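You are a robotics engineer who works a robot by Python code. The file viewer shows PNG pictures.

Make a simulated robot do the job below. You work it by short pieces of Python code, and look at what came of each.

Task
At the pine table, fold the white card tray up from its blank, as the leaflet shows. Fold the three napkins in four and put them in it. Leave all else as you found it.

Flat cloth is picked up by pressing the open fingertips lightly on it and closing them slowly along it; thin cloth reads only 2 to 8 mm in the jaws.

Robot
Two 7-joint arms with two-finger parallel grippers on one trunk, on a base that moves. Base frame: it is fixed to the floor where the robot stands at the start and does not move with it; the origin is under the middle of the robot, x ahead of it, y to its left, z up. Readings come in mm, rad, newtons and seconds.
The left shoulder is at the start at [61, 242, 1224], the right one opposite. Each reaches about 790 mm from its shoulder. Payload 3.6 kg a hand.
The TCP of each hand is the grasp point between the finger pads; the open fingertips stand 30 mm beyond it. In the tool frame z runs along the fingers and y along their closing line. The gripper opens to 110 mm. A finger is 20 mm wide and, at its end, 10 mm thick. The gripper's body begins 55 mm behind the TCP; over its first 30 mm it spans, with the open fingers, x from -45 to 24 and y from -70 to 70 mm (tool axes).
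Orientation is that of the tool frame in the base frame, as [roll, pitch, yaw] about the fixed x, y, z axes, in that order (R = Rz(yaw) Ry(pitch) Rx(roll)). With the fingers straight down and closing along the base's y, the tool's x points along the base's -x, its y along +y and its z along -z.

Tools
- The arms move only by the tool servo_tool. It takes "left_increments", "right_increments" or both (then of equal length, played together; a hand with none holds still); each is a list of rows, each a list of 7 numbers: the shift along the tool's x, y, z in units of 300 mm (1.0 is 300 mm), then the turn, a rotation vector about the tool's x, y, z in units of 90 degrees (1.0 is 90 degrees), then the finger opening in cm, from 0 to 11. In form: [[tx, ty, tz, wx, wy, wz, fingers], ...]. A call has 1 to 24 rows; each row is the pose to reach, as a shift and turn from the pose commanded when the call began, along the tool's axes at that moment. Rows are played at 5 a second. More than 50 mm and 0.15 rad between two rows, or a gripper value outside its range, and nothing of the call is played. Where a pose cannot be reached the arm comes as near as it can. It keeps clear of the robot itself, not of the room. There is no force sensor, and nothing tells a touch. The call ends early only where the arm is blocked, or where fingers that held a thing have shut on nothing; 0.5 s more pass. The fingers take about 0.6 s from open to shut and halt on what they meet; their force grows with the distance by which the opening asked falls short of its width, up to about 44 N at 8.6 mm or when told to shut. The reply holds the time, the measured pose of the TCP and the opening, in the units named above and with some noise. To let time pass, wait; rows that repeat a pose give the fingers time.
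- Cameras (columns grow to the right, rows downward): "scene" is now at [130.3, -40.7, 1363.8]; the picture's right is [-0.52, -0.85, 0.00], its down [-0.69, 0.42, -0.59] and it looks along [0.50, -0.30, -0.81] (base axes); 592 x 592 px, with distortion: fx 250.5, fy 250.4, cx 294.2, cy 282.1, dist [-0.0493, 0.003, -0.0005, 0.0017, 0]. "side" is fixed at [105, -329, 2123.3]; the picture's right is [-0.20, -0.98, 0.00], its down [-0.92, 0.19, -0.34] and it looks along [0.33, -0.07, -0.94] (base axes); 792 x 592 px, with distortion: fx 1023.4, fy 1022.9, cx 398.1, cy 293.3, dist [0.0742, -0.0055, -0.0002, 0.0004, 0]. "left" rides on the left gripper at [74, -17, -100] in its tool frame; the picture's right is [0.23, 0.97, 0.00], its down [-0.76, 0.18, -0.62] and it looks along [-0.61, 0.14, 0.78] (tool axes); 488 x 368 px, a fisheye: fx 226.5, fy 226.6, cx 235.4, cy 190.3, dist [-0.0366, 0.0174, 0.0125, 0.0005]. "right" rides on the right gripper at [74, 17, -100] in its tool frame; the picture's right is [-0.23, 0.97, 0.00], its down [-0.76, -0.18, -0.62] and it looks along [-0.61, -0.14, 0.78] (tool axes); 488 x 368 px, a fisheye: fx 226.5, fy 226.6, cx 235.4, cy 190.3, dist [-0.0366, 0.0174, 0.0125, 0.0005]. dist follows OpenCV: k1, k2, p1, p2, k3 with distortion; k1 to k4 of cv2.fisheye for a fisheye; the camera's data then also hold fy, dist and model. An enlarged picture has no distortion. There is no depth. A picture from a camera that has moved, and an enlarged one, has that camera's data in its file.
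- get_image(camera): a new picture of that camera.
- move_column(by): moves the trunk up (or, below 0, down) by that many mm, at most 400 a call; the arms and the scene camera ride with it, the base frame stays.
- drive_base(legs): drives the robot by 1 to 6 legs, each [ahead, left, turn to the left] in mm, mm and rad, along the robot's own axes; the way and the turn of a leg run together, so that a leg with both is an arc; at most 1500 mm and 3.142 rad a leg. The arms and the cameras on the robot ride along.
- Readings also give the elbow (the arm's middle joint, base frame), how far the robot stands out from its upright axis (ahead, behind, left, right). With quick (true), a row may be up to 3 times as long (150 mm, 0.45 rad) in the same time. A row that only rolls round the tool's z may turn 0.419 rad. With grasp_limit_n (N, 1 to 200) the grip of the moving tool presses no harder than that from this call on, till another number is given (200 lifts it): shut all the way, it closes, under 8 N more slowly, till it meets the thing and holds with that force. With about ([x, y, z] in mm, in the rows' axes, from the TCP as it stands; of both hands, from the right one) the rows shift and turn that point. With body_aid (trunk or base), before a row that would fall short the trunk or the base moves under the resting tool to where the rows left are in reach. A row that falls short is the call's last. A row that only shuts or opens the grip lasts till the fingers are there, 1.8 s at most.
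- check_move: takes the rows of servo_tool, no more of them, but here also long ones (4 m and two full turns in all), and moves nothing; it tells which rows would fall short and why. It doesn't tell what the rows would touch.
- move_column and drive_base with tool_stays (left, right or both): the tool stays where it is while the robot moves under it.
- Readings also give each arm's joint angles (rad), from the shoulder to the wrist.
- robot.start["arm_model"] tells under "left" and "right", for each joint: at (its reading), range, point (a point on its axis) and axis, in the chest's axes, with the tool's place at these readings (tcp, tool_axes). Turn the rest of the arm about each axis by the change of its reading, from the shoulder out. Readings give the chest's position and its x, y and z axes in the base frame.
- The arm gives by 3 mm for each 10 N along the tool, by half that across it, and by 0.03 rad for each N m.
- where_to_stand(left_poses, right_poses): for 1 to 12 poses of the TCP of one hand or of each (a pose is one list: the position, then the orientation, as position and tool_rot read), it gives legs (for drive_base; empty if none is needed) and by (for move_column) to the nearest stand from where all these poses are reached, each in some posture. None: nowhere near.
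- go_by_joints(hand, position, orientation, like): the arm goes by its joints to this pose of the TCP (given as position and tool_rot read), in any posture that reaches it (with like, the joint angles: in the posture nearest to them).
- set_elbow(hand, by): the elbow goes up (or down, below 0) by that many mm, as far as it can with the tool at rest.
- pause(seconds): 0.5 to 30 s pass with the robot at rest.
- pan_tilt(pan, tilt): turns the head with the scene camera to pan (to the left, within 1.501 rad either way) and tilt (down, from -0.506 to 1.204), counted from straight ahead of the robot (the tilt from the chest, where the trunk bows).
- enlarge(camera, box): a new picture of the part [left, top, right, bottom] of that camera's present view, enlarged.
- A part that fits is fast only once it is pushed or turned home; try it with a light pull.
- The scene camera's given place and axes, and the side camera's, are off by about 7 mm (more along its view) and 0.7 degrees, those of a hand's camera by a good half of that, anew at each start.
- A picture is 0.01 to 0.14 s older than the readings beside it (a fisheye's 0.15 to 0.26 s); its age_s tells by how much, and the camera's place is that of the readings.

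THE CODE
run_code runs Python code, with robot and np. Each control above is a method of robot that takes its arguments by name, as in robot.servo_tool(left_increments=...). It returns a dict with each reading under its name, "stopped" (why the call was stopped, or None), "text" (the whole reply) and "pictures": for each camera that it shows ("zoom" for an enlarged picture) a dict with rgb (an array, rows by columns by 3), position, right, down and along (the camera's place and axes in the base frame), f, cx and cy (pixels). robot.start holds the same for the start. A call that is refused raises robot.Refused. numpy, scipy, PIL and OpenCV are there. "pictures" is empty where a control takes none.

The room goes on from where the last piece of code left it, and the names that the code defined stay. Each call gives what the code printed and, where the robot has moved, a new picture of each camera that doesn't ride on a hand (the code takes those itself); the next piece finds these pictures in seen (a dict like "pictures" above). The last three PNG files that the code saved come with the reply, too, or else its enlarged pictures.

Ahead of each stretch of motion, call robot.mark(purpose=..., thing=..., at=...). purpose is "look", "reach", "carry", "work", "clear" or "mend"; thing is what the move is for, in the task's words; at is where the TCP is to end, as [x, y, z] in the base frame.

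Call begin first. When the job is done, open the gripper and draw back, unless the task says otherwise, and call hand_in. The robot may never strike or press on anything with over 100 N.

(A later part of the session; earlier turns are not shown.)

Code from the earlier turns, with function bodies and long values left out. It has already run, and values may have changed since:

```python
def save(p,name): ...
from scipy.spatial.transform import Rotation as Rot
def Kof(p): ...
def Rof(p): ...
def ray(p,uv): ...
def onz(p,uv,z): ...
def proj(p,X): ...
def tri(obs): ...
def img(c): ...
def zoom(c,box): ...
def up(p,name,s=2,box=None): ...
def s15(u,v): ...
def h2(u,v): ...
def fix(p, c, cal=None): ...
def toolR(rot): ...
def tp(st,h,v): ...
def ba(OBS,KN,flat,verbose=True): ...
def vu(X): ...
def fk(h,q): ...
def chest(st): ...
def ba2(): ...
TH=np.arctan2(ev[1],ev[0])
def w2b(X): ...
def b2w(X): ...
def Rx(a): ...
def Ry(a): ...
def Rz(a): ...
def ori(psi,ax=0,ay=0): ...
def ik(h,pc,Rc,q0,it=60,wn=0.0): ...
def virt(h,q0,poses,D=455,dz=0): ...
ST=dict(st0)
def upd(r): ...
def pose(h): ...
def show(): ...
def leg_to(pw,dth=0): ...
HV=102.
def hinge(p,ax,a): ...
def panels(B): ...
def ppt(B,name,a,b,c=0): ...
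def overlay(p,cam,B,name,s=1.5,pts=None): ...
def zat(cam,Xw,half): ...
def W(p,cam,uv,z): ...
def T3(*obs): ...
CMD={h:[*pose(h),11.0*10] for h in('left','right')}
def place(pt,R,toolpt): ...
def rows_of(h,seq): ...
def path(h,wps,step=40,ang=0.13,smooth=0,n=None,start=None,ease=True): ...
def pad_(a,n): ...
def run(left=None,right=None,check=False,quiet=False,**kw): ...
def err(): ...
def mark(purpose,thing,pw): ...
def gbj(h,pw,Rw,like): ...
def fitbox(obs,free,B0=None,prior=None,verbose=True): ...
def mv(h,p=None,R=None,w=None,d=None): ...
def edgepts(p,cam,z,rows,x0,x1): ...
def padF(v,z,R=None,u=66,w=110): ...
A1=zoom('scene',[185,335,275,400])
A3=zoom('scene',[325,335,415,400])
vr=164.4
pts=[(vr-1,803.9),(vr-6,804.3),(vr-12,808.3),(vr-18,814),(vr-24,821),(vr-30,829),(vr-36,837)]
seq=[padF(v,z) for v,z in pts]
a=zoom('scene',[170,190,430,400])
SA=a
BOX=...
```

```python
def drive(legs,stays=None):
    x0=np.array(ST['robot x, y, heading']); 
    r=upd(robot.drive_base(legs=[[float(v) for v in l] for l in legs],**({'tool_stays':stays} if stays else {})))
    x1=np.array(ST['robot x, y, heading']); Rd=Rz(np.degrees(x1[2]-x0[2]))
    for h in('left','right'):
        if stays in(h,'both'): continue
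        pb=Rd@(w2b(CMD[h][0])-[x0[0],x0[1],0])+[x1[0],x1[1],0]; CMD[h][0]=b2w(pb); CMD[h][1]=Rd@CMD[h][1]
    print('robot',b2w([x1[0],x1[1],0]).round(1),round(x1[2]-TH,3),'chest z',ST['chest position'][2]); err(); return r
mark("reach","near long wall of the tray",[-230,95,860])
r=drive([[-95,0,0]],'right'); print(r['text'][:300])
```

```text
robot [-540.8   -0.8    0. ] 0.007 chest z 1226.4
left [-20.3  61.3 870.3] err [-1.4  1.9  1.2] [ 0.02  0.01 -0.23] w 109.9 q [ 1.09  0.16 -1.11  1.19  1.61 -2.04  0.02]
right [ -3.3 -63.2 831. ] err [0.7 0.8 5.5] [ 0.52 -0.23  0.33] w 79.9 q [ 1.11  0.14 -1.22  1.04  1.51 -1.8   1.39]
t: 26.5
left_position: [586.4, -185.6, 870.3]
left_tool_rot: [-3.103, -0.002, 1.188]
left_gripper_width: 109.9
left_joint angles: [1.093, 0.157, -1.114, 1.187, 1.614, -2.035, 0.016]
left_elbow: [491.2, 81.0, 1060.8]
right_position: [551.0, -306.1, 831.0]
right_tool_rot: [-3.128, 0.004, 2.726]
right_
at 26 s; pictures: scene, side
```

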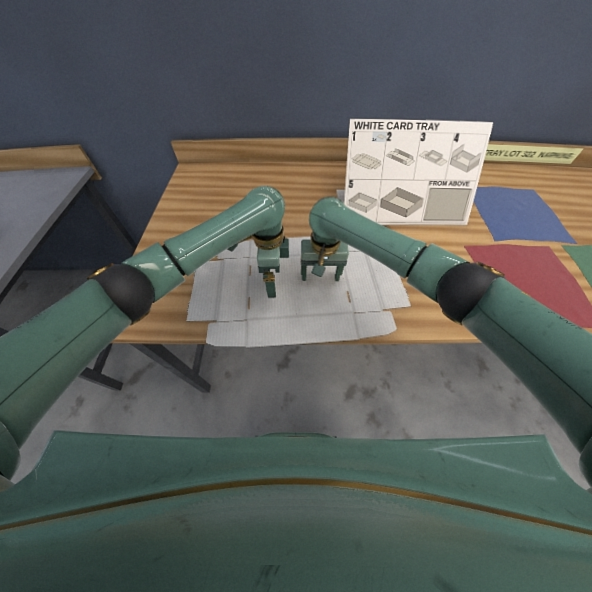

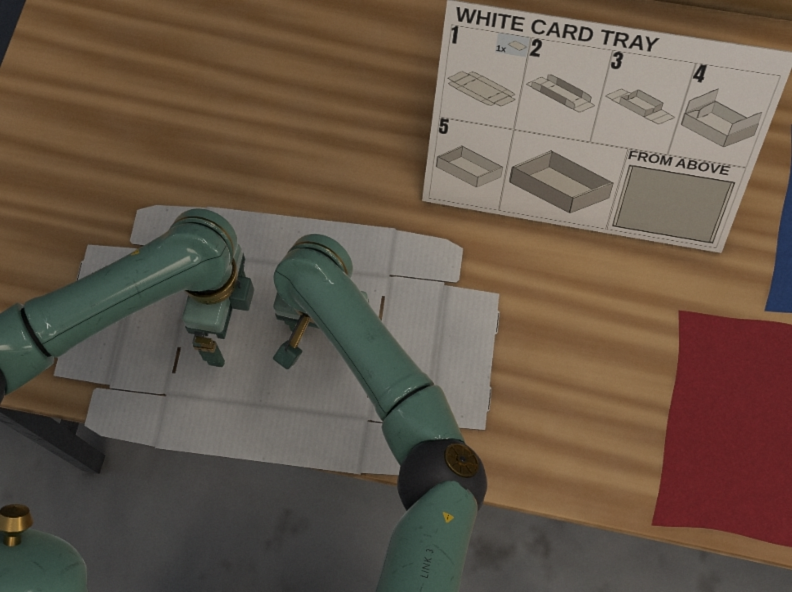

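```python
CMD['left'][:2]=pose('left'); CMD['left'][0]=CMD['left'][0]-[0,0,0.6]
def padN(v,z,tilt,u=95,w=110,yaw=0):
    R=Rz(yaw)@ori(-90,0,tilt); return (place([v,u,z],R,[0,-w/2,30]),R,w)
sL=path('left',[padN(-222,838,-35),padN(-243,812,-45)],step=30,smooth=20)
sR=path('right',[mv('right',R=Rz(-4.2)@CMD['right'][1],d=[-28,0,-1.5])],n=len(sL))
run(left=sL,right=sR,check=True)
mark("reach","near long wall of the tray",sL[-1][0])
run(left=sL,right=sR)
a=img('left'); overlay(a,'left',BOX,'z2.png',2)
SA=zoom('scene',[170,170,430,380]); overlay(SA,'scene',BOX,'z3.png')
```

```text
9 rows: left hand would fall short: row 9 (row 9: the arm would meet the robot's body; short by 20.0 mm and 0.087 rad; the last pose is in reach with the trunk moved by 50.0 mm; with body_aid the robot looks for a place from which the rows are in reach)
t: 29.3
left_position: [429.5, -77.1, 884.0]
left_tool_rot: [2.454, 0.002, 1.154]
left_gripper_width: 109.9
left_joint angles: [0.721, 0.557, -1.508, 2.347, 0.749, -2.234, 0.737]
left_elbow: [443.0, 231.1, 995.0]
left hand out of reach, approached as far as the arm can: row 9 (row 9: the arm would meet the robot's body; short by 20.0 mm and 0.087 rad)
right_position: [527.4, -295.1, 830.8]
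right_tool_rot: [-3.129, 0.005, 2.658]
right_gripper_width: 79.9
right_joint angles: [1.07, 0.204, -1.241, 1.218, 1.524, -1.852, 1.583]
right_elbow: [266.0, -412.1, 1052.0]
left joints allow a turn about the tool's z of: [4.712, -0.524]
right joints allow a turn about the tool's z of: [1.396, -4.538]
trunk travel left (down, up): [-340.0, 423.0]
robot x, y, heading: [86.3, -29.4, -0.414]
stands out: [570.0, 320.0, 440.0, 360.0]
chest position: [122.9, -44.9, 1226.3]
chest axes: [[0.9085, -0.402, -0.1145], [0.4046, 0.9145, -0.0001], [0.1047, -0.0462, 0.9934]]
head pan, tilt: [0.002, 0.948]
Traceback (most recent call last):
  File "code30", line 9, in <module>
    run(left=sL,right=sR)
    ~~~^^^^^^^^^^^^^^^^^^
  File "code16", line 39, in run
    raise RuntimeError('move ended early')
RuntimeError: move ended early
at 29 s; pictures: scene, side
```

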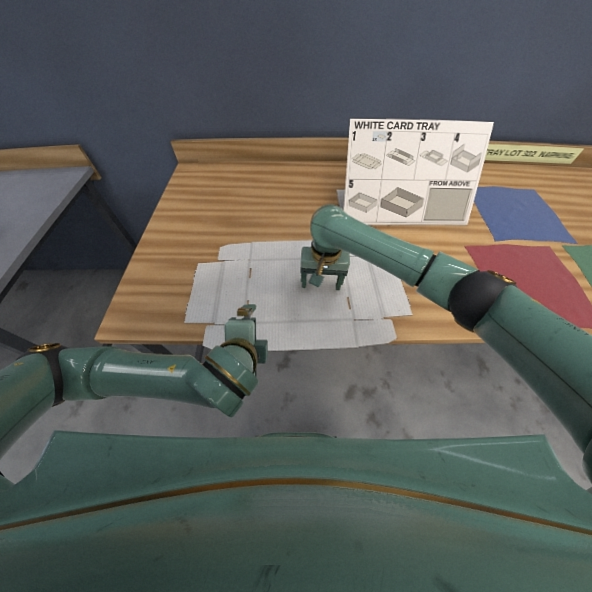

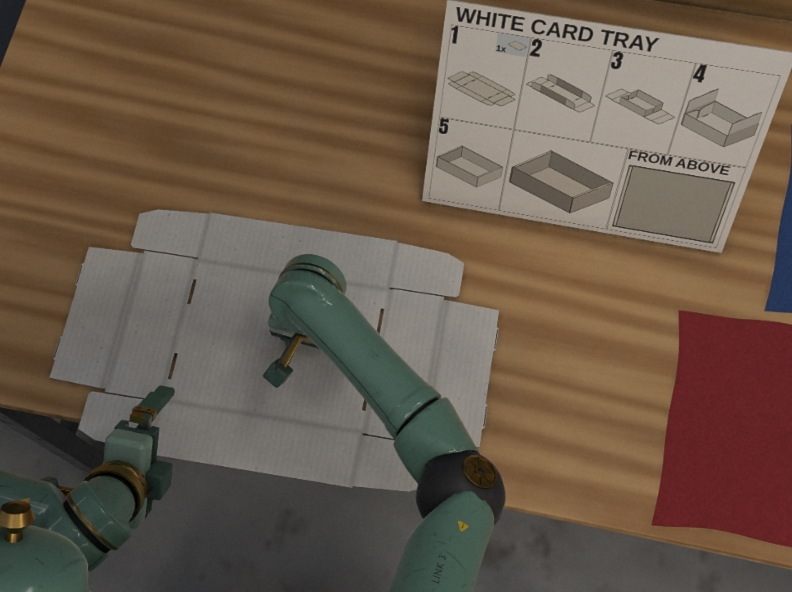

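```python
CMD['right']=list(sR[-1]); err()
_run=run
def run(left=None,right=None,check=False,**kw):
    if check: return _run(left,right,check=True)
    n=max(len(left or []),len(right or [])); S={h:pad_(list(s),n) for h,s in(('left',left),('right',right)) if s}
    idx=np.unique(np.linspace(0,n-1,min(n,24)).round().astype(int))
    r=robot.check_move(**{h+'_increments':rows_of(h,[S[h][i] for i in idx]) for h in S})
    if 'every row is in reach' not in r['text']: raise RuntimeError('not run: '+r['text'])
    return _run(left,right,**kw)
print(b2w(tp(ST,'left',[0,-55,30])),pose('left')[1])
LA=img('left'); up(LA,'z2.png',2)
SA=zoom('scene',[170,200,430,380]); up(SA,'z3.png',1.5)
DA=zoom('side',[30,180,530,520]); up(DA,'z1.png',1)
```

```text
left [-207.9   96.1  884. ] err [0. 0. 0.] [0. 0. 0.] w 109.9 q [ 0.72  0.56 -1.51  2.35  0.75 -2.23  0.74]
right [-29.4 -62.8 830.8] err [2.6 1.2 6.8] [ 0.56 -0.32  0.64] w 79.9 q [ 1.07  0.2  -1.24  1.22  1.52 -1.85  1.58]
[-231.34    95.859  825.91 ] [[-0.005  0.773  0.635]
 [ 1.     0.005  0.001]
 [-0.002  0.635 -0.773]]
at 29 s; pictures: z2.png, z3.png, z1.png
```

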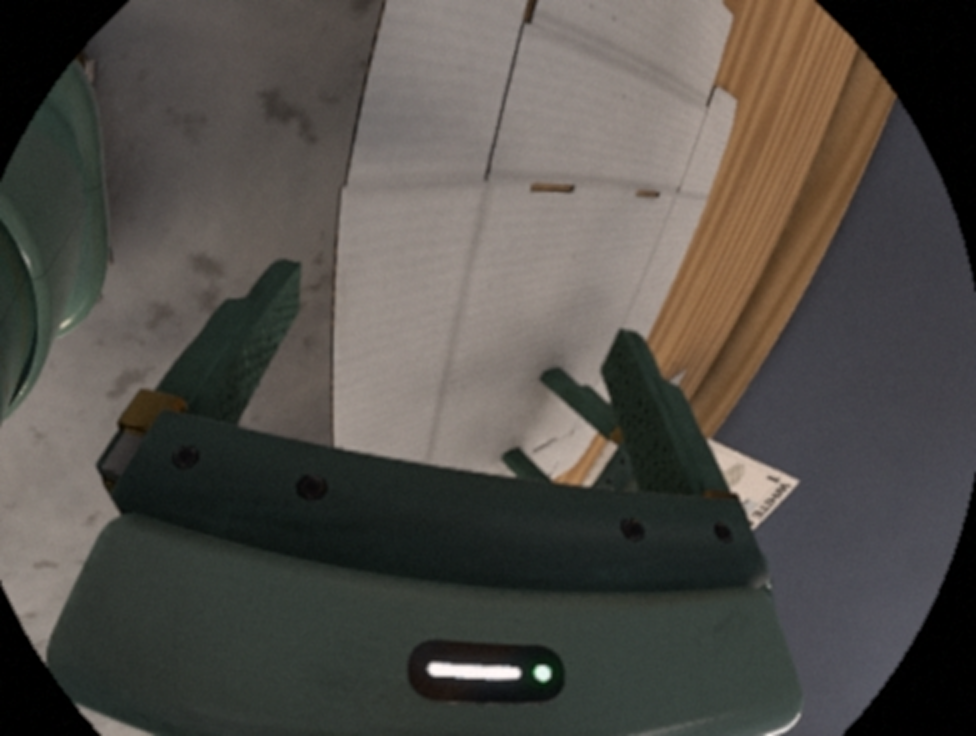

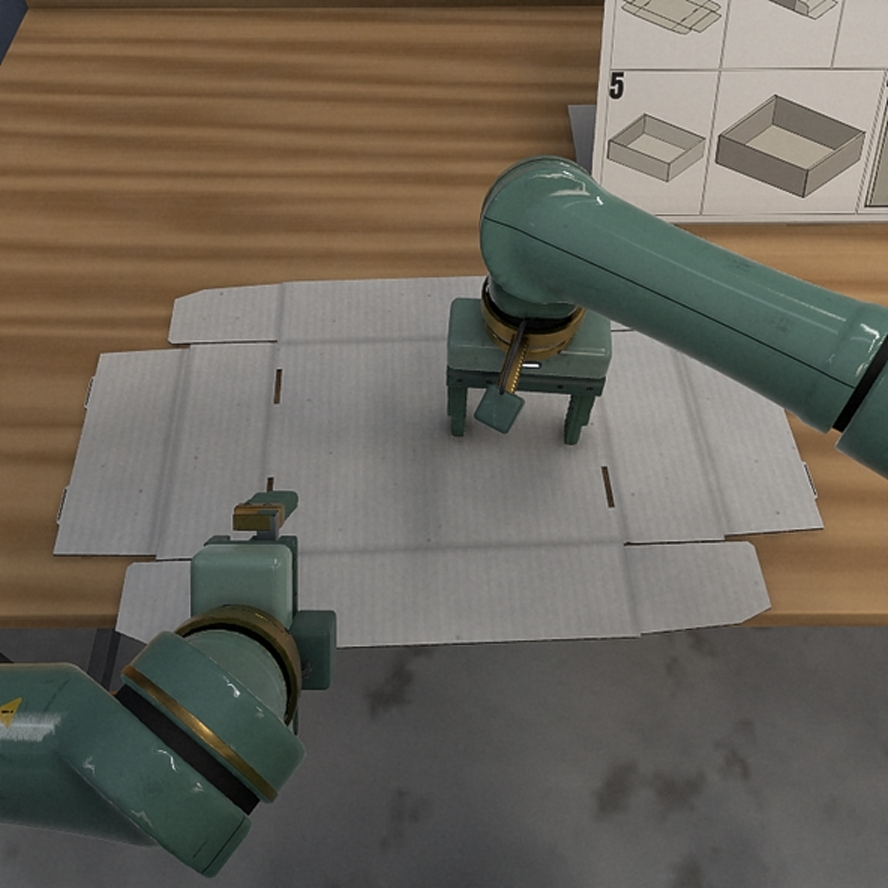

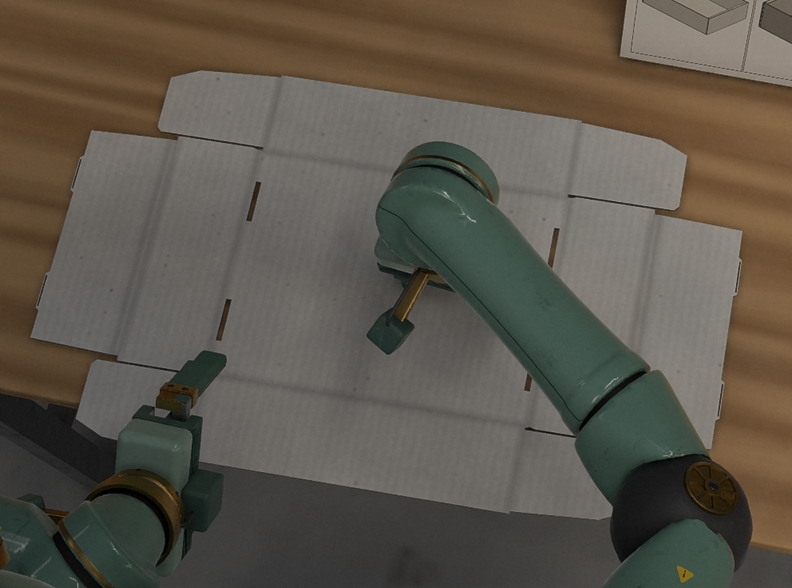

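```python
BOX=fitbox([(DA,'side',(281,76),'wF',174,135.5),(DA,'side',(582,121),'wF',174,-135.5),(DA,'side',(91,130),'iL',95.4,288.8),(DA,'side',(31,338),'iL',-95.4,288.8),(DA,'side',(742,231),'iR',95.4,-288.8),(DA,'side',(254,201),'base',54,131.5),(DA,'side',(224,320),'base',-54,131.5)],['v','u','yaw'])
fitbox([(SA,'scene',s15(54,554),'iL',-95.4,288.8),(SA,'scene',s15(823,528),'iR',-95.4,-288.8),(SA,'scene',s15(100,353),'iL',95.4,288.8),(SA,'scene',s15(278,386),'base',54,131.5),(SA,'scene',s15(608,487),'base',-54,-131.5),(SA,'scene',s15(640,637),'wN',-174,-135.5)],['v','u','yaw'])
BL=fitbox([(LA,'left',h2(341,186),'wN',-174,135.5),(LA,'left',h2(552,188),'base',-54,131.5),(LA,'left',h2(648,194),'base',54,131.5),(LA,'left',h2(487,179),'base',-103,135)],['v','u','z'])
print(ppt(BOX,'wN',-174,95),ppt(BL,'wN',-174,95),W(LA,'left',[h2(332,340),h2(333,440)],BL['z']))
vr=ppt(BL,'wN',-174,95)[0]
for tl,u in((-35,95),(-40,110),(-35,110)):
    run(left=path('left',[padN(vr-8,806,tl,u),padN(vr+2,788,tl,u),padN(vr+10,788,tl,u)],step=15),check=True)
```

```text
{'v': -29.03, 'u': -3.81, 'yaw': 2.52} res [ 0.2  0.  -0.9  0.1  0.4  0.8 -0.3 -0.7  0.3 -0.1  0.1  0.3  0.2 -0.2]
{'v': -29.33, 'u': -2.03, 'yaw': 2.31} res [-1.1 -0.4  0.7  0.1  0.4  0.5  0.1  0.2 -0.4  0.   0.3 -0.5]
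{'v': -31.12, 'u': -2.52, 'z': 804.73} res [-0.  -0.5  0.6 -0.  -0.3  0.2 -0.4  0.5]
[-207.047   83.438  801.   ] [-209.135   84.728  804.726] [[-207.506   54.969  804.726]
 [-203.972  -11.385  804.726]]
5 rows: every row is in reach
5 rows: every row is in reach
5 rows: every row is in reach
at 29 s; pictures: scene, side
```

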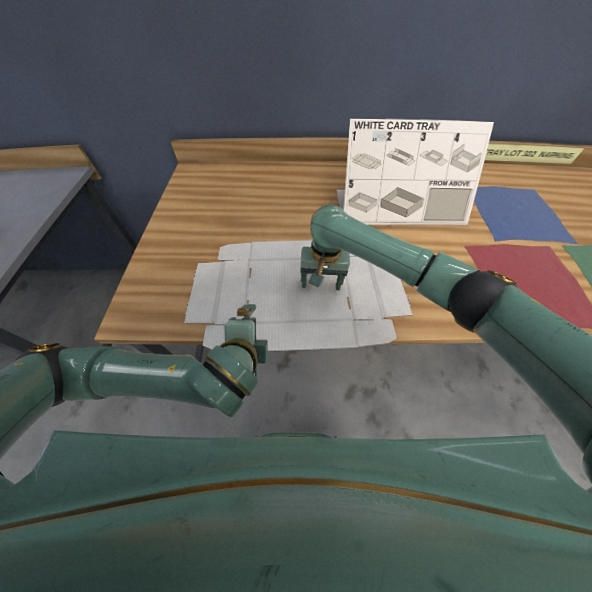

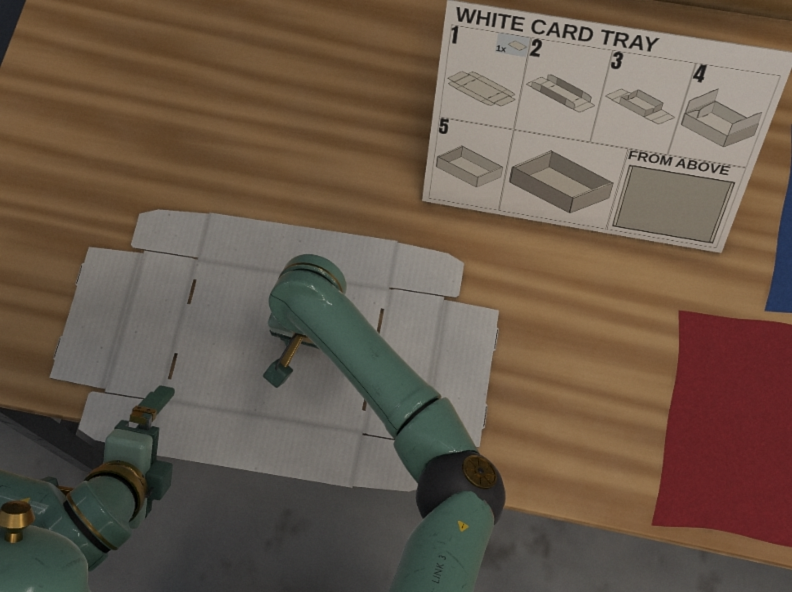

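```python
UW=92; vcN=vr+72; zc=804.0
def wallN(th,tl):
    d=np.array([-np.cos(np.radians(th)),np.sin(np.radians(th))]); zd=np.array([np.sin(np.radians(-tl)),-np.cos(np.radians(tl))])
    t=np.array([vcN,zc])+(72*d+16*zd if th<90+tl else 56*d)
    return padN(t[0],t[1],tl,UW,yaw=2.4)
sL=path('left',[padN(vr-9,806,-38,UW,yaw=2.4),padN(vr+1,788,-38,UW,yaw=2.4),padN(vr+9,787,-38,UW,yaw=2.4)],step=14,smooth=3,ease=False)
ths=[3,10,18,27,37,48,60,72,84,95,105,112,115]
sL+=[wallN(t,-38+max(0,t-40)*0.3) for t in ths]
mark("work","near long wall of the tray",sL[-1][0])
run(left=sL)
LA=img('left'); up(LA,'z2.png',2)
SA=zoom('scene',[170,200,430,380]); B=dict(BOX,wN=115); overlay(SA,'scene',B,'z3.png')
```

```text
left [-69.5  92.6 898.8] err [-1.  -1.3  0.4] [ 0.29 -0.16 -0.47] w 109.9 q [ 1.    0.43 -1.19  1.81  1.4  -2.04  0.31]
right [-28.9 -62.7 830.8] err [3.1 1.3 6.8] [ 0.56 -0.27  0.24] w 79.9 q [ 1.07  0.2  -1.24  1.21  1.52 -1.85  1.58]
at 33 s; pictures: scene, side, z2.png, z3.png
```

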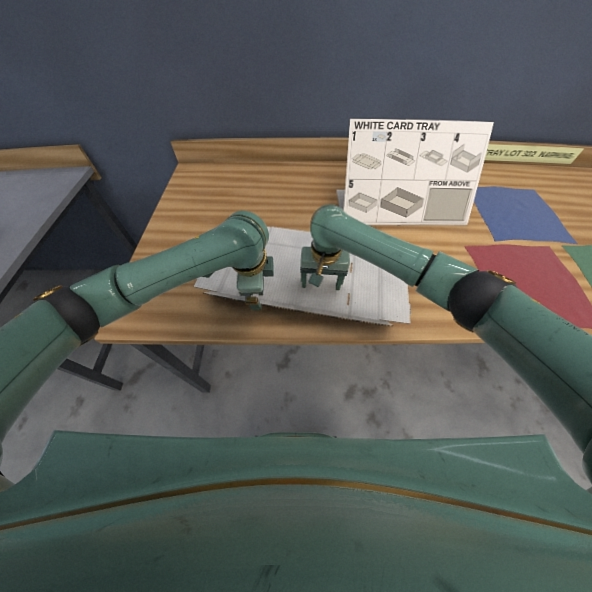

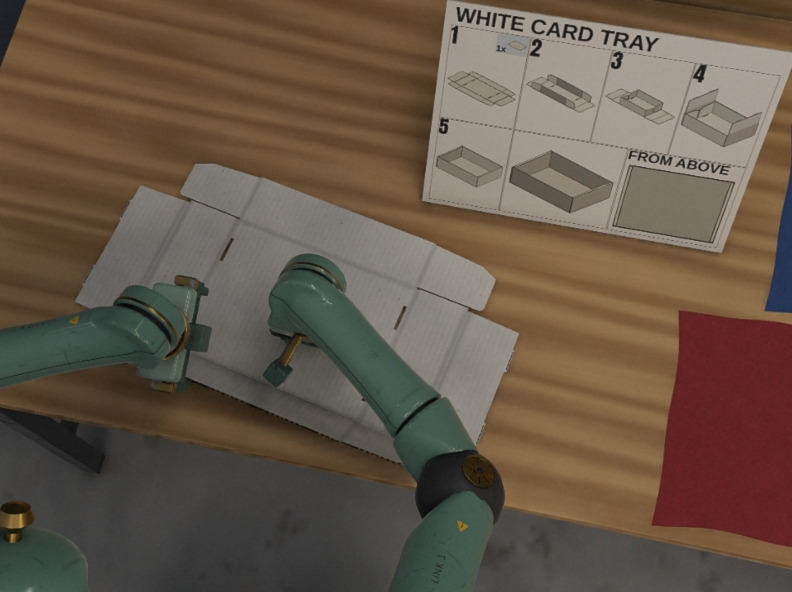

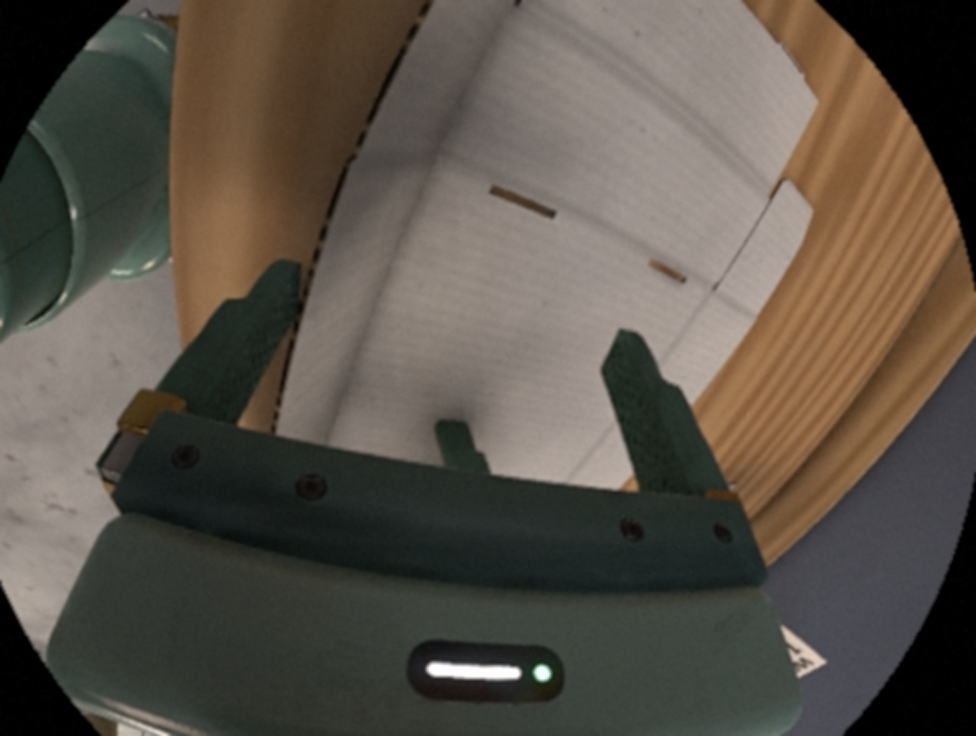

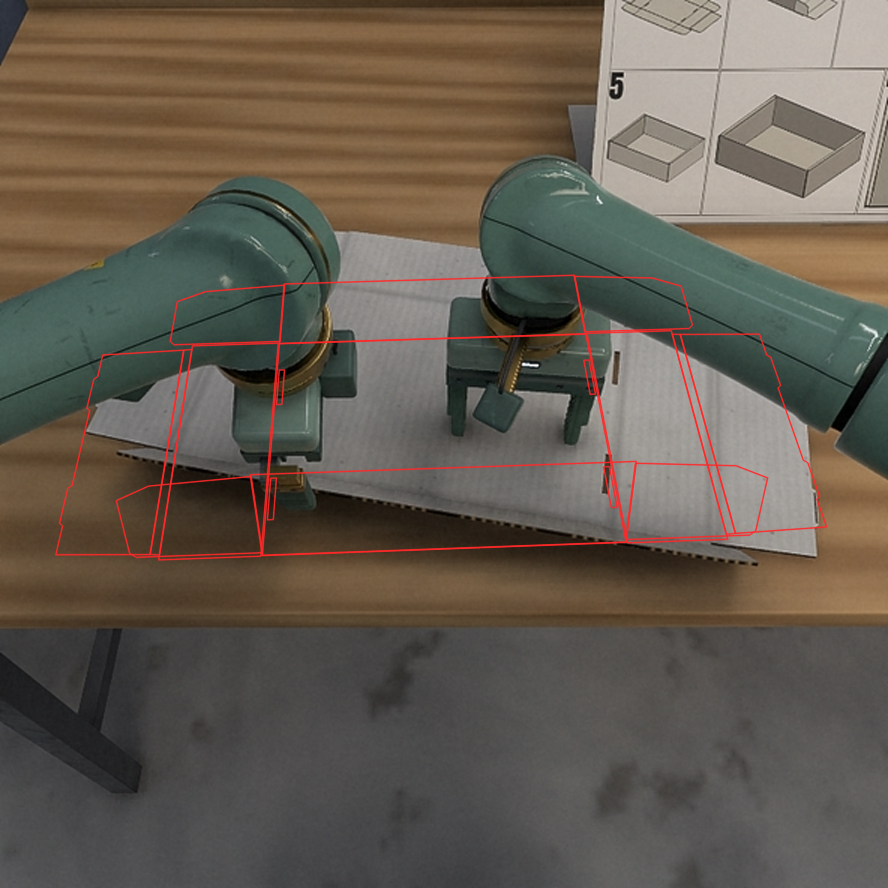

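```python
DA=zoom('side',[50,140,550,490]); up(DA,'z1.png',1)
BL=fitbox([(LA,'left',h2(352,158),'wN',-174,135.5),(LA,'left',h2(523,202),'base',-54,131.5),(LA,'left',h2(667,271),'base',54,131.5),(LA,'left',h2(715,289),'base',103,135),(LA,'left',h2(818,103),'iL',95.4,288.8)],['v','u','z','yaw','wN'],dict(BOX,wN=60,yaw=-10))
BOX=fitbox([(SA,'scene',s15(87,432),'iL',-95.4,288.8),(SA,'scene',s15(817,556),'iR',-95.4,-288.8),(SA,'scene',s15(616,368),'base',54,-131.5),(SA,'scene',s15(607,475),'base',-54,-131.5),(SA,'scene',s15(118,453),'eLN',-156,232),(SA,'scene',s15(758,564),'eRN',-156,-232)],['v','u','yaw','wN'],dict(BOX,wN=60,yaw=-10))
overlay(SA,'scene',BOX,'z3.png'); overlay(LA,'left',BL,'z2.png',2)
```

```text
{'v': 10.81, 'u': -18.11, 'z': 802.56, 'yaw': -9.66, 'wN': 57.39} res [-0.1  0.2  0.6 -0.5  0.6  0.1 -1.3  0.9 -0.1 -0.7]
{'v': 11.85, 'u': -18.0, 'yaw': -10.88, 'wN': 54.18} res [-0.5 -0.3  0.3  0.3  0.3 -0.1  0.2 -0.8 -1.1 -0.1  0.8  0.1]
at 33 s; pictures: z1.png, z3.png, z2.png
```

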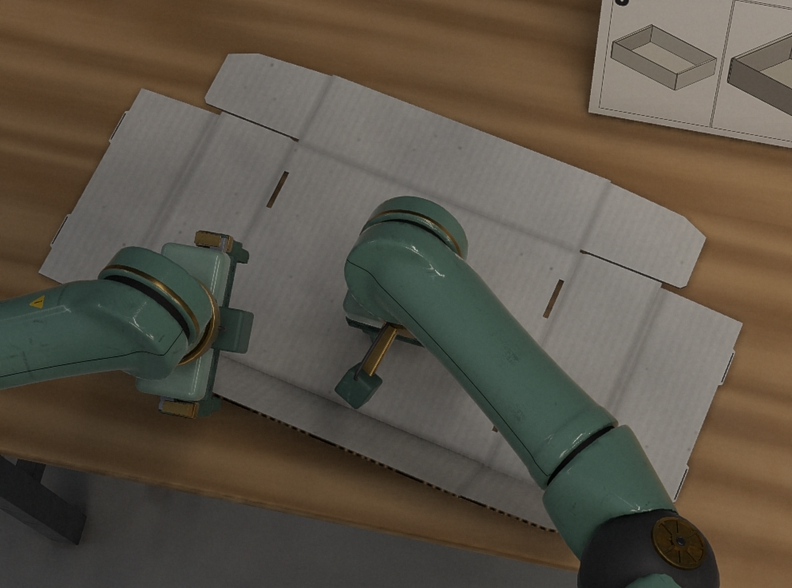

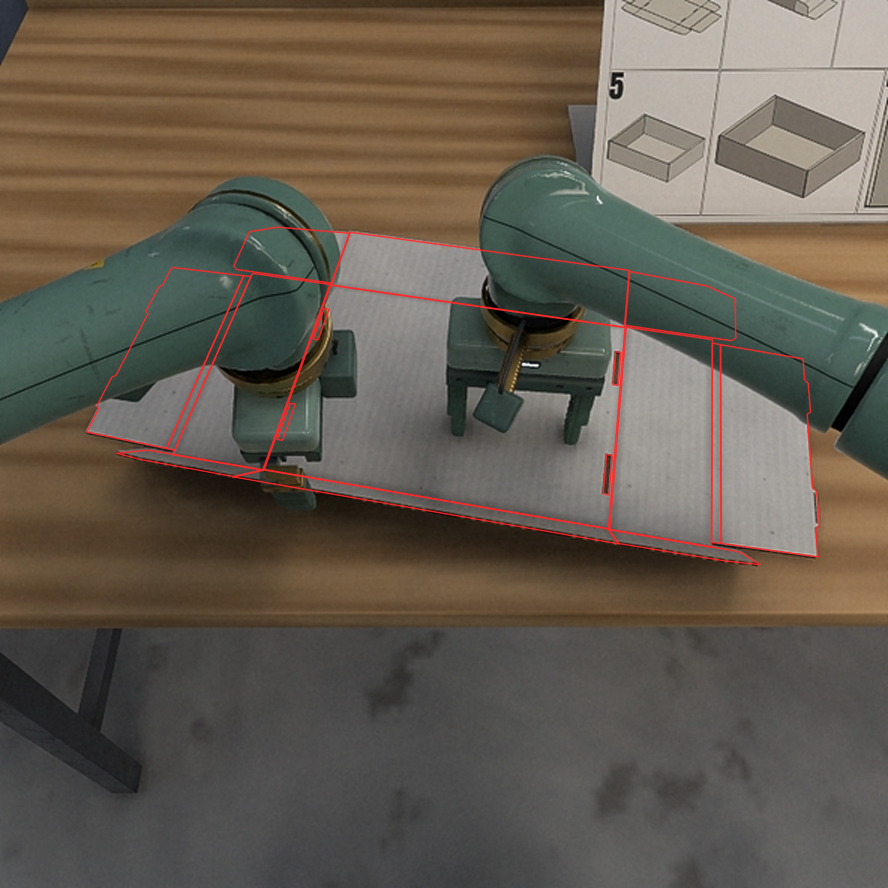

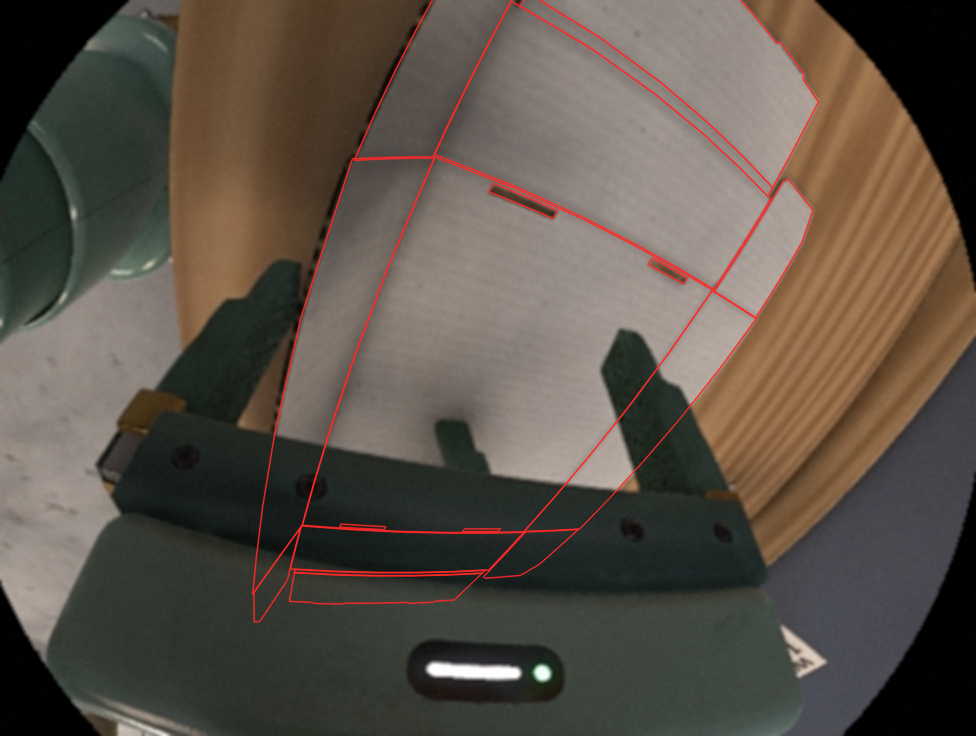

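```python
CMD['right'][0]=np.array([-31.3,-63.2,829.5]); CMD['right'][1]=Rot.from_rotvec(np.radians([0.52,-0.23,0.33])).as_matrix()@CMD['right'][1]
def bw(B,a,b,z): return np.r_[(Rz(B['yaw'])@[a,b,0])[:2]+[B['v'],B['u']],z]
BL=dict(BL,yaw=-10.4,z=803.0)
def pinchN(B,th,w,b=100,r=66,off=0,lift=0):
    R=Rz(B['yaw'])@ori(-90,0,th-90); t=np.radians(th)
    return (bw(B,-HV-r*np.cos(t)+off*np.sin(t),b,B['z']-0.7+r*np.sin(t)+off*np.cos(t)+lift),R,w)
print(bw(BL,-102,100,0),CMD['left'][0])
g=pinchN(BL,58,56,b=102)
print(g[0],place(g[0],g[1],[0,38,-30]))
sL=path('left',[g],step=14,ang=0.07)
sR=path('right',[mv('right',R=Rx(-0.4)@CMD['right'][1],d=[1,0,-4.8])],n=3)
mark("mend","near long wall of the tray",g[0])
run(left=sL,right=sR)
LA=img('left'); overlay(LA,'left',BL,'z2.png',2)
SA=zoom('scene',[170,200,430,380]); overlay(SA,'scene',BOX,'z3.png')
```

```text
[-71.465  98.657   0.   ] [-68.525  93.884 898.36 ]
[-105.504  106.937  858.271] [-121.564  109.885  812.693]
left [-106.8  106.3  859.2] err [-1.3 -0.6  0.9] [-0.05 -0.29 -0.28] w 55.8 q [ 0.81  0.61 -1.3   2.04  0.82 -1.67  0.08]
right [-28.6 -62.7 830.7] err [1.7 0.5 6. ] [ 0.32 -0.09 -0.09] w 79.9 q [ 1.07  0.2  -1.24  1.2   1.52 -1.85  1.58]
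at 35 s; pictures: scene, side, z2.png, z3.png
```

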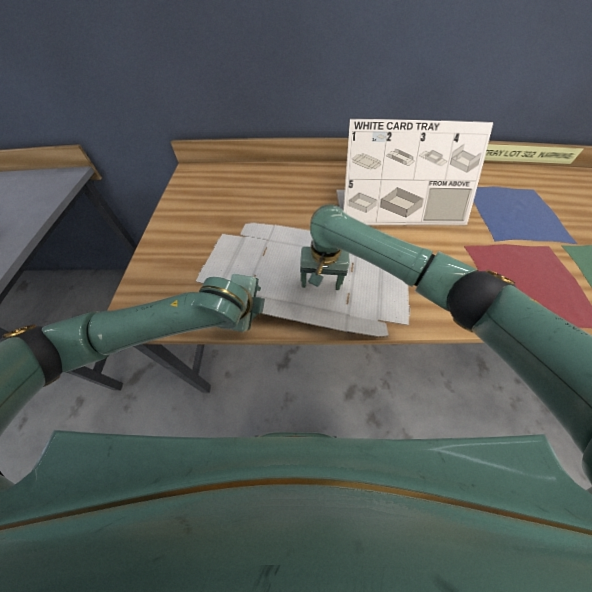

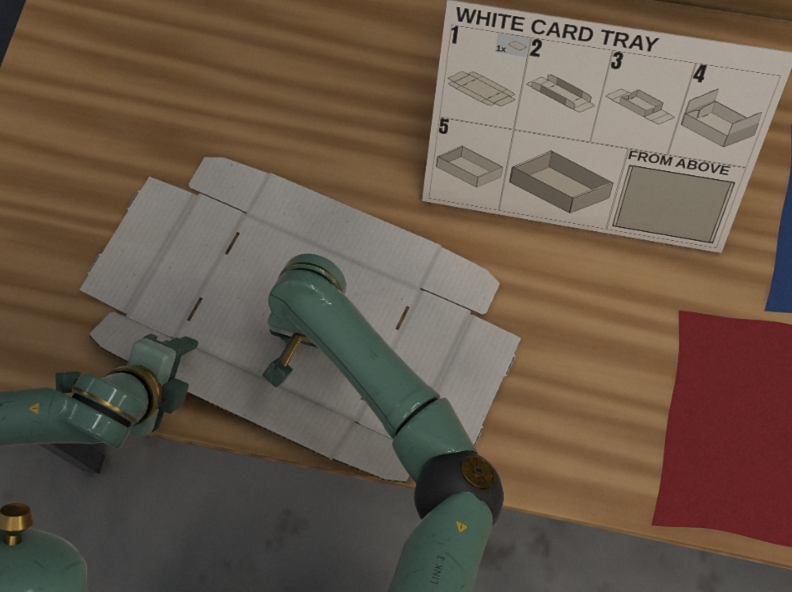

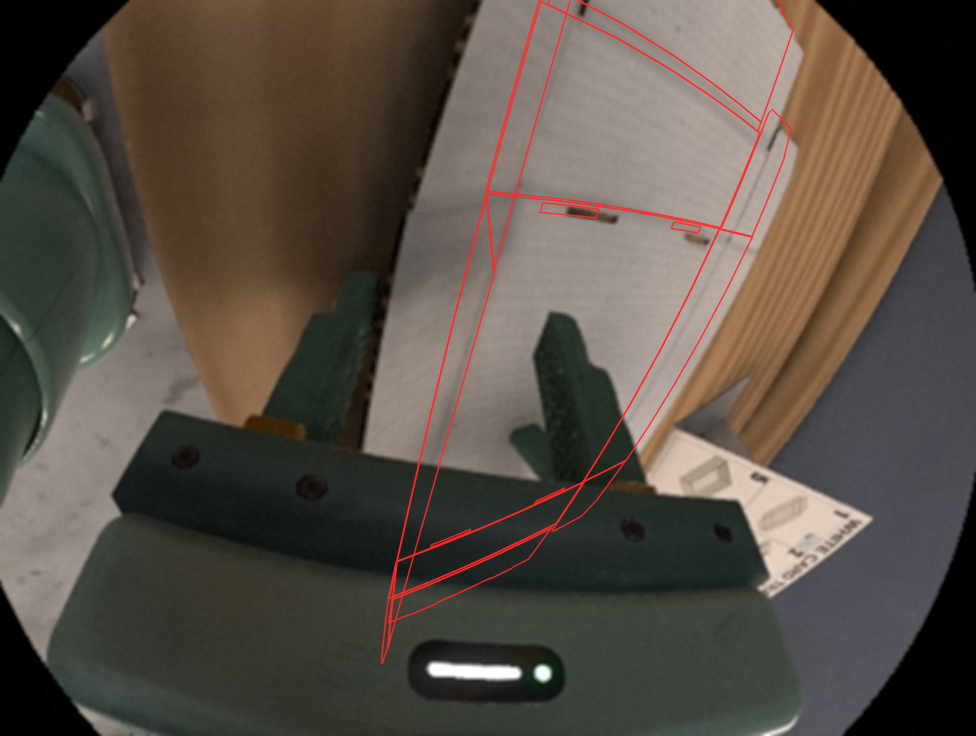

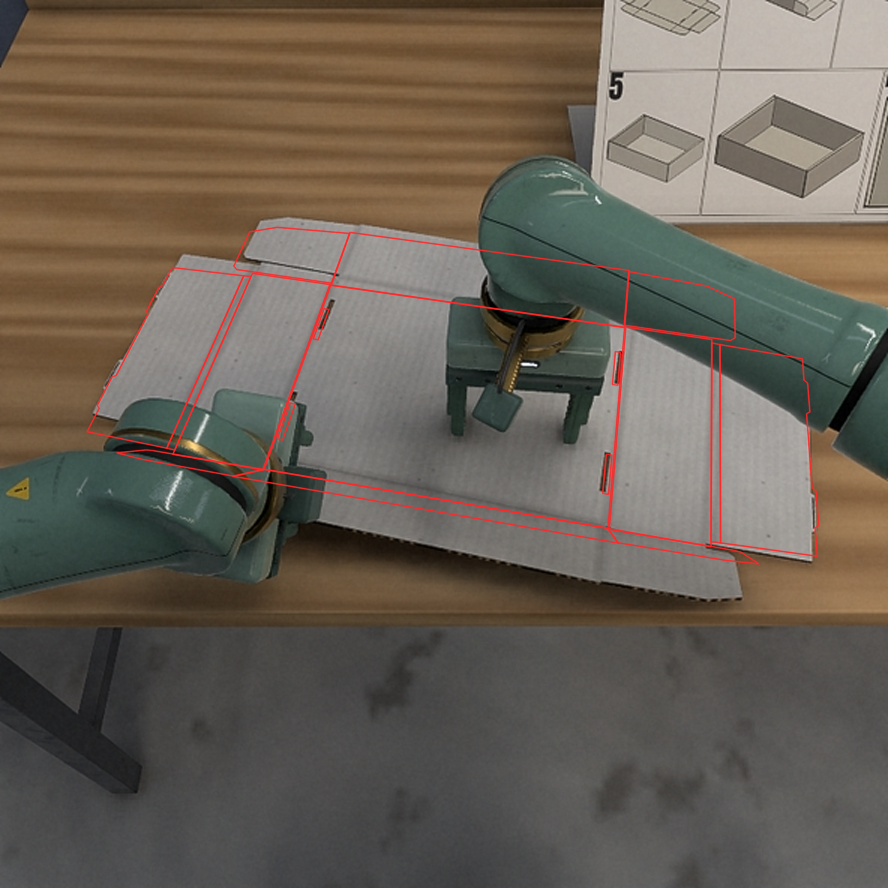

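```python
LZ=zoom('left',[150,40,400,230]); up(LZ,'z1.png',2)
BOX=fitbox([(SA,'scene',s15(94,414),'iL',-95.4,288.8),(SA,'scene',s15(812,561),'iR',-95.4,-288.8),(SA,'scene',s15(618,368),'base',54,-131.5),(SA,'scene',s15(604,473),'base',-54,-131.5),(SA,'scene',s15(183,254),'iL',95.4,288.8),(SA,'scene',s15(742,598),'eRN',-156,-232),(SA,'scene',s15(600,581),'wN',-174,-135.5)],['v','u','yaw','wN'])
BL=fitbox([(LA,'left',h2(412,210),'wN',-174,135.5),(LA,'left',h2(592,215),'base',-54,131.5),(LA,'left',h2(697,239),'base',54,131.5),(LA,'left',h2(803,52),'iL',95.4,288.8)],['v','u','z','yaw','wN'],BOX,prior={'yaw':0.3,'z':1.5})
overlay(SA,'scene',BOX,'z3.png'); overlay(LA,'left',BL,'z2.png',2)
p,R=pose('left')
for B in(BOX,BL): print('rim in tool',R.T@(ppt(B,'wN',-174,100)-p),'crease',R.T@(ppt(B,'wN',-102,100)-p))
```

```text
{'v': 17.75, 'u': -19.51, 'yaw': -13.25, 'wN': 29.72} res [-1.3 -0.8 -0.   0.6  0.6 -0.3  0.3 -0.5 -0.   0.3  0.2 -0.6  0.3  0.5]
{'v': 18.97, 'u': -22.52, 'z': 803.89, 'yaw': -13.18, 'wN': 27.69} res [-0.   0.1  1.  -0.3 -1.2 -0.8 -1.6  0.5  0.2  1.9]
rim in tool [  6.708 -23.98   11.466] crease [ 3.906  9.754 75.012]
rim in tool [  3.846 -23.29   11.135] crease [ 1.062 12.678 73.445]
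at 35 s; pictures: z1.png, z3.png, z2.png
```

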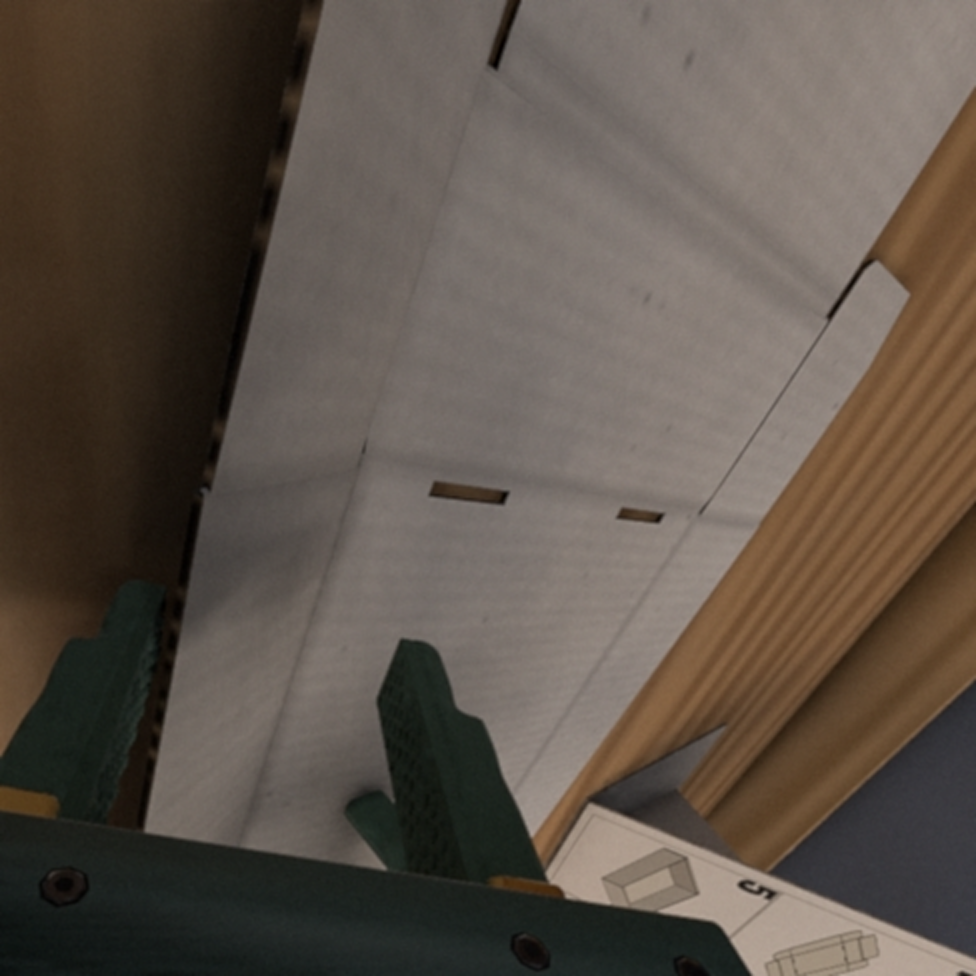

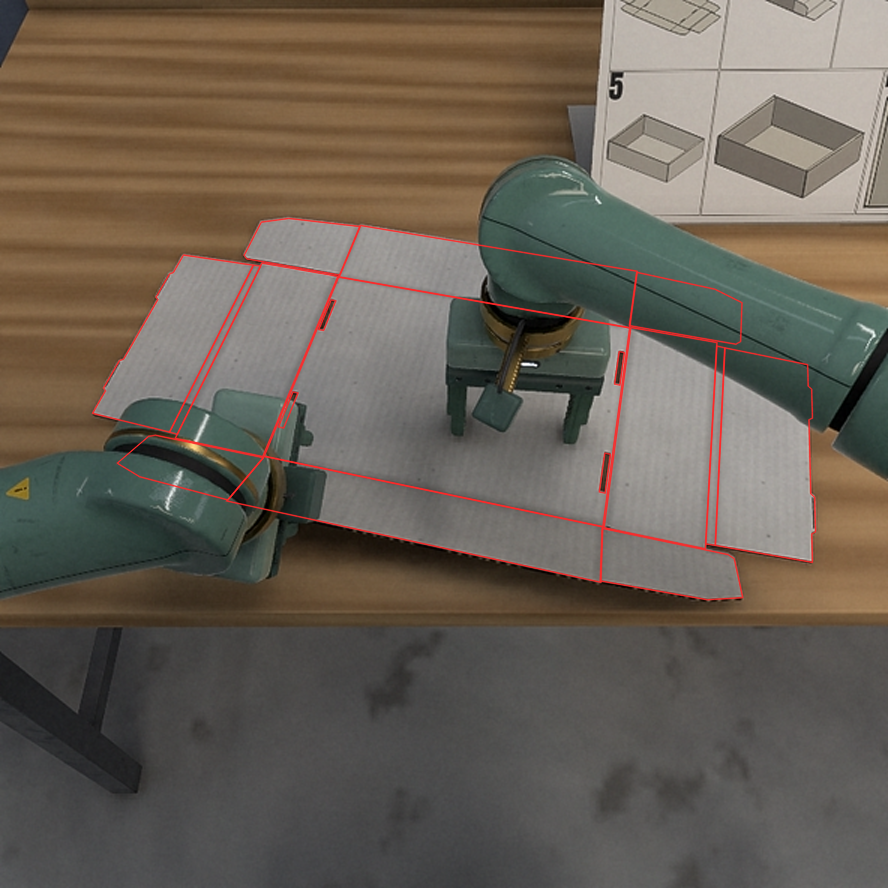

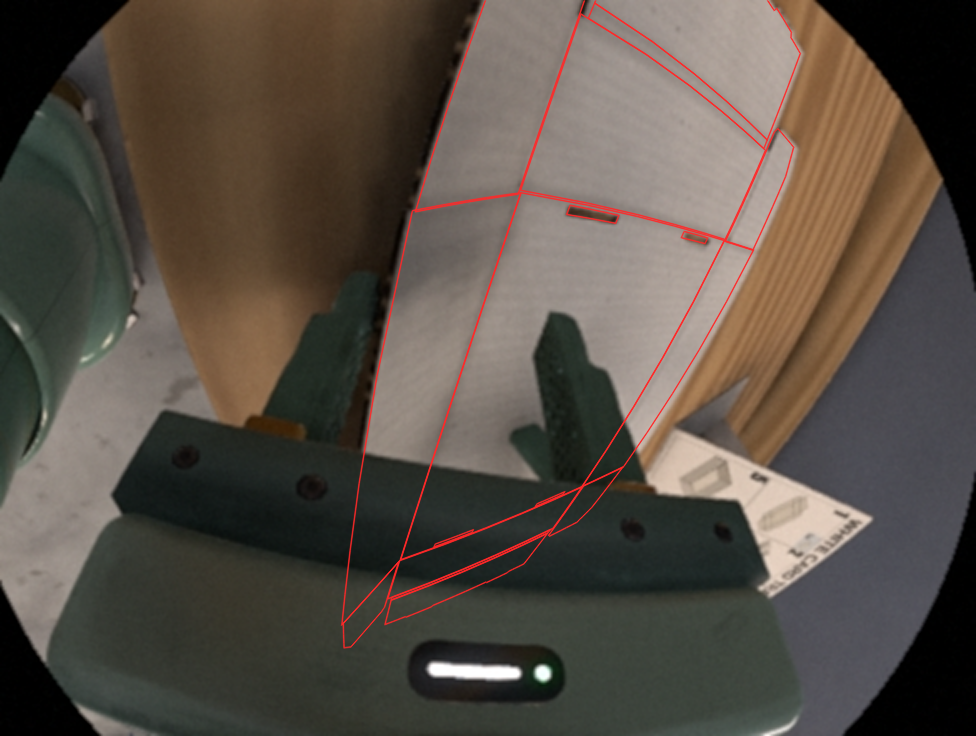

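```python
BL=dict(BL,z=803.5,yaw=-13.2)
WP=0.6
sL=[pinchN(BL,58,w,b=102,r=r,off=o) for w,r,o in((46,71,-10),(36,69,-8),(25,67.5,-6),(14,66.5,-3),(WP,66,0),(WP,66,0))]
mark("work","near long wall of the tray",sL[-1][0])
run(left=sL)
LZ=zoom('left',[150,40,400,230]); overlay(LZ,'left',dict(BL,wN=58),'z1.png',2)
```

```text
left [-93.3 107.6 861.6] err [-2.2 -0.5  2.8] [-0.27 -0.88 -0.06] w 2.0 q [ 0.84  0.62 -1.29  2.01  0.83 -1.59 -0.01]
right [-28.6 -62.2 830.7] err [1.7 1.  6. ] [ 0.43 -0.21 -0.09] w 79.9 q [ 1.07  0.2  -1.24  1.2   1.52 -1.84  1.58]
at 36 s; pictures: scene, side, z1.png
```

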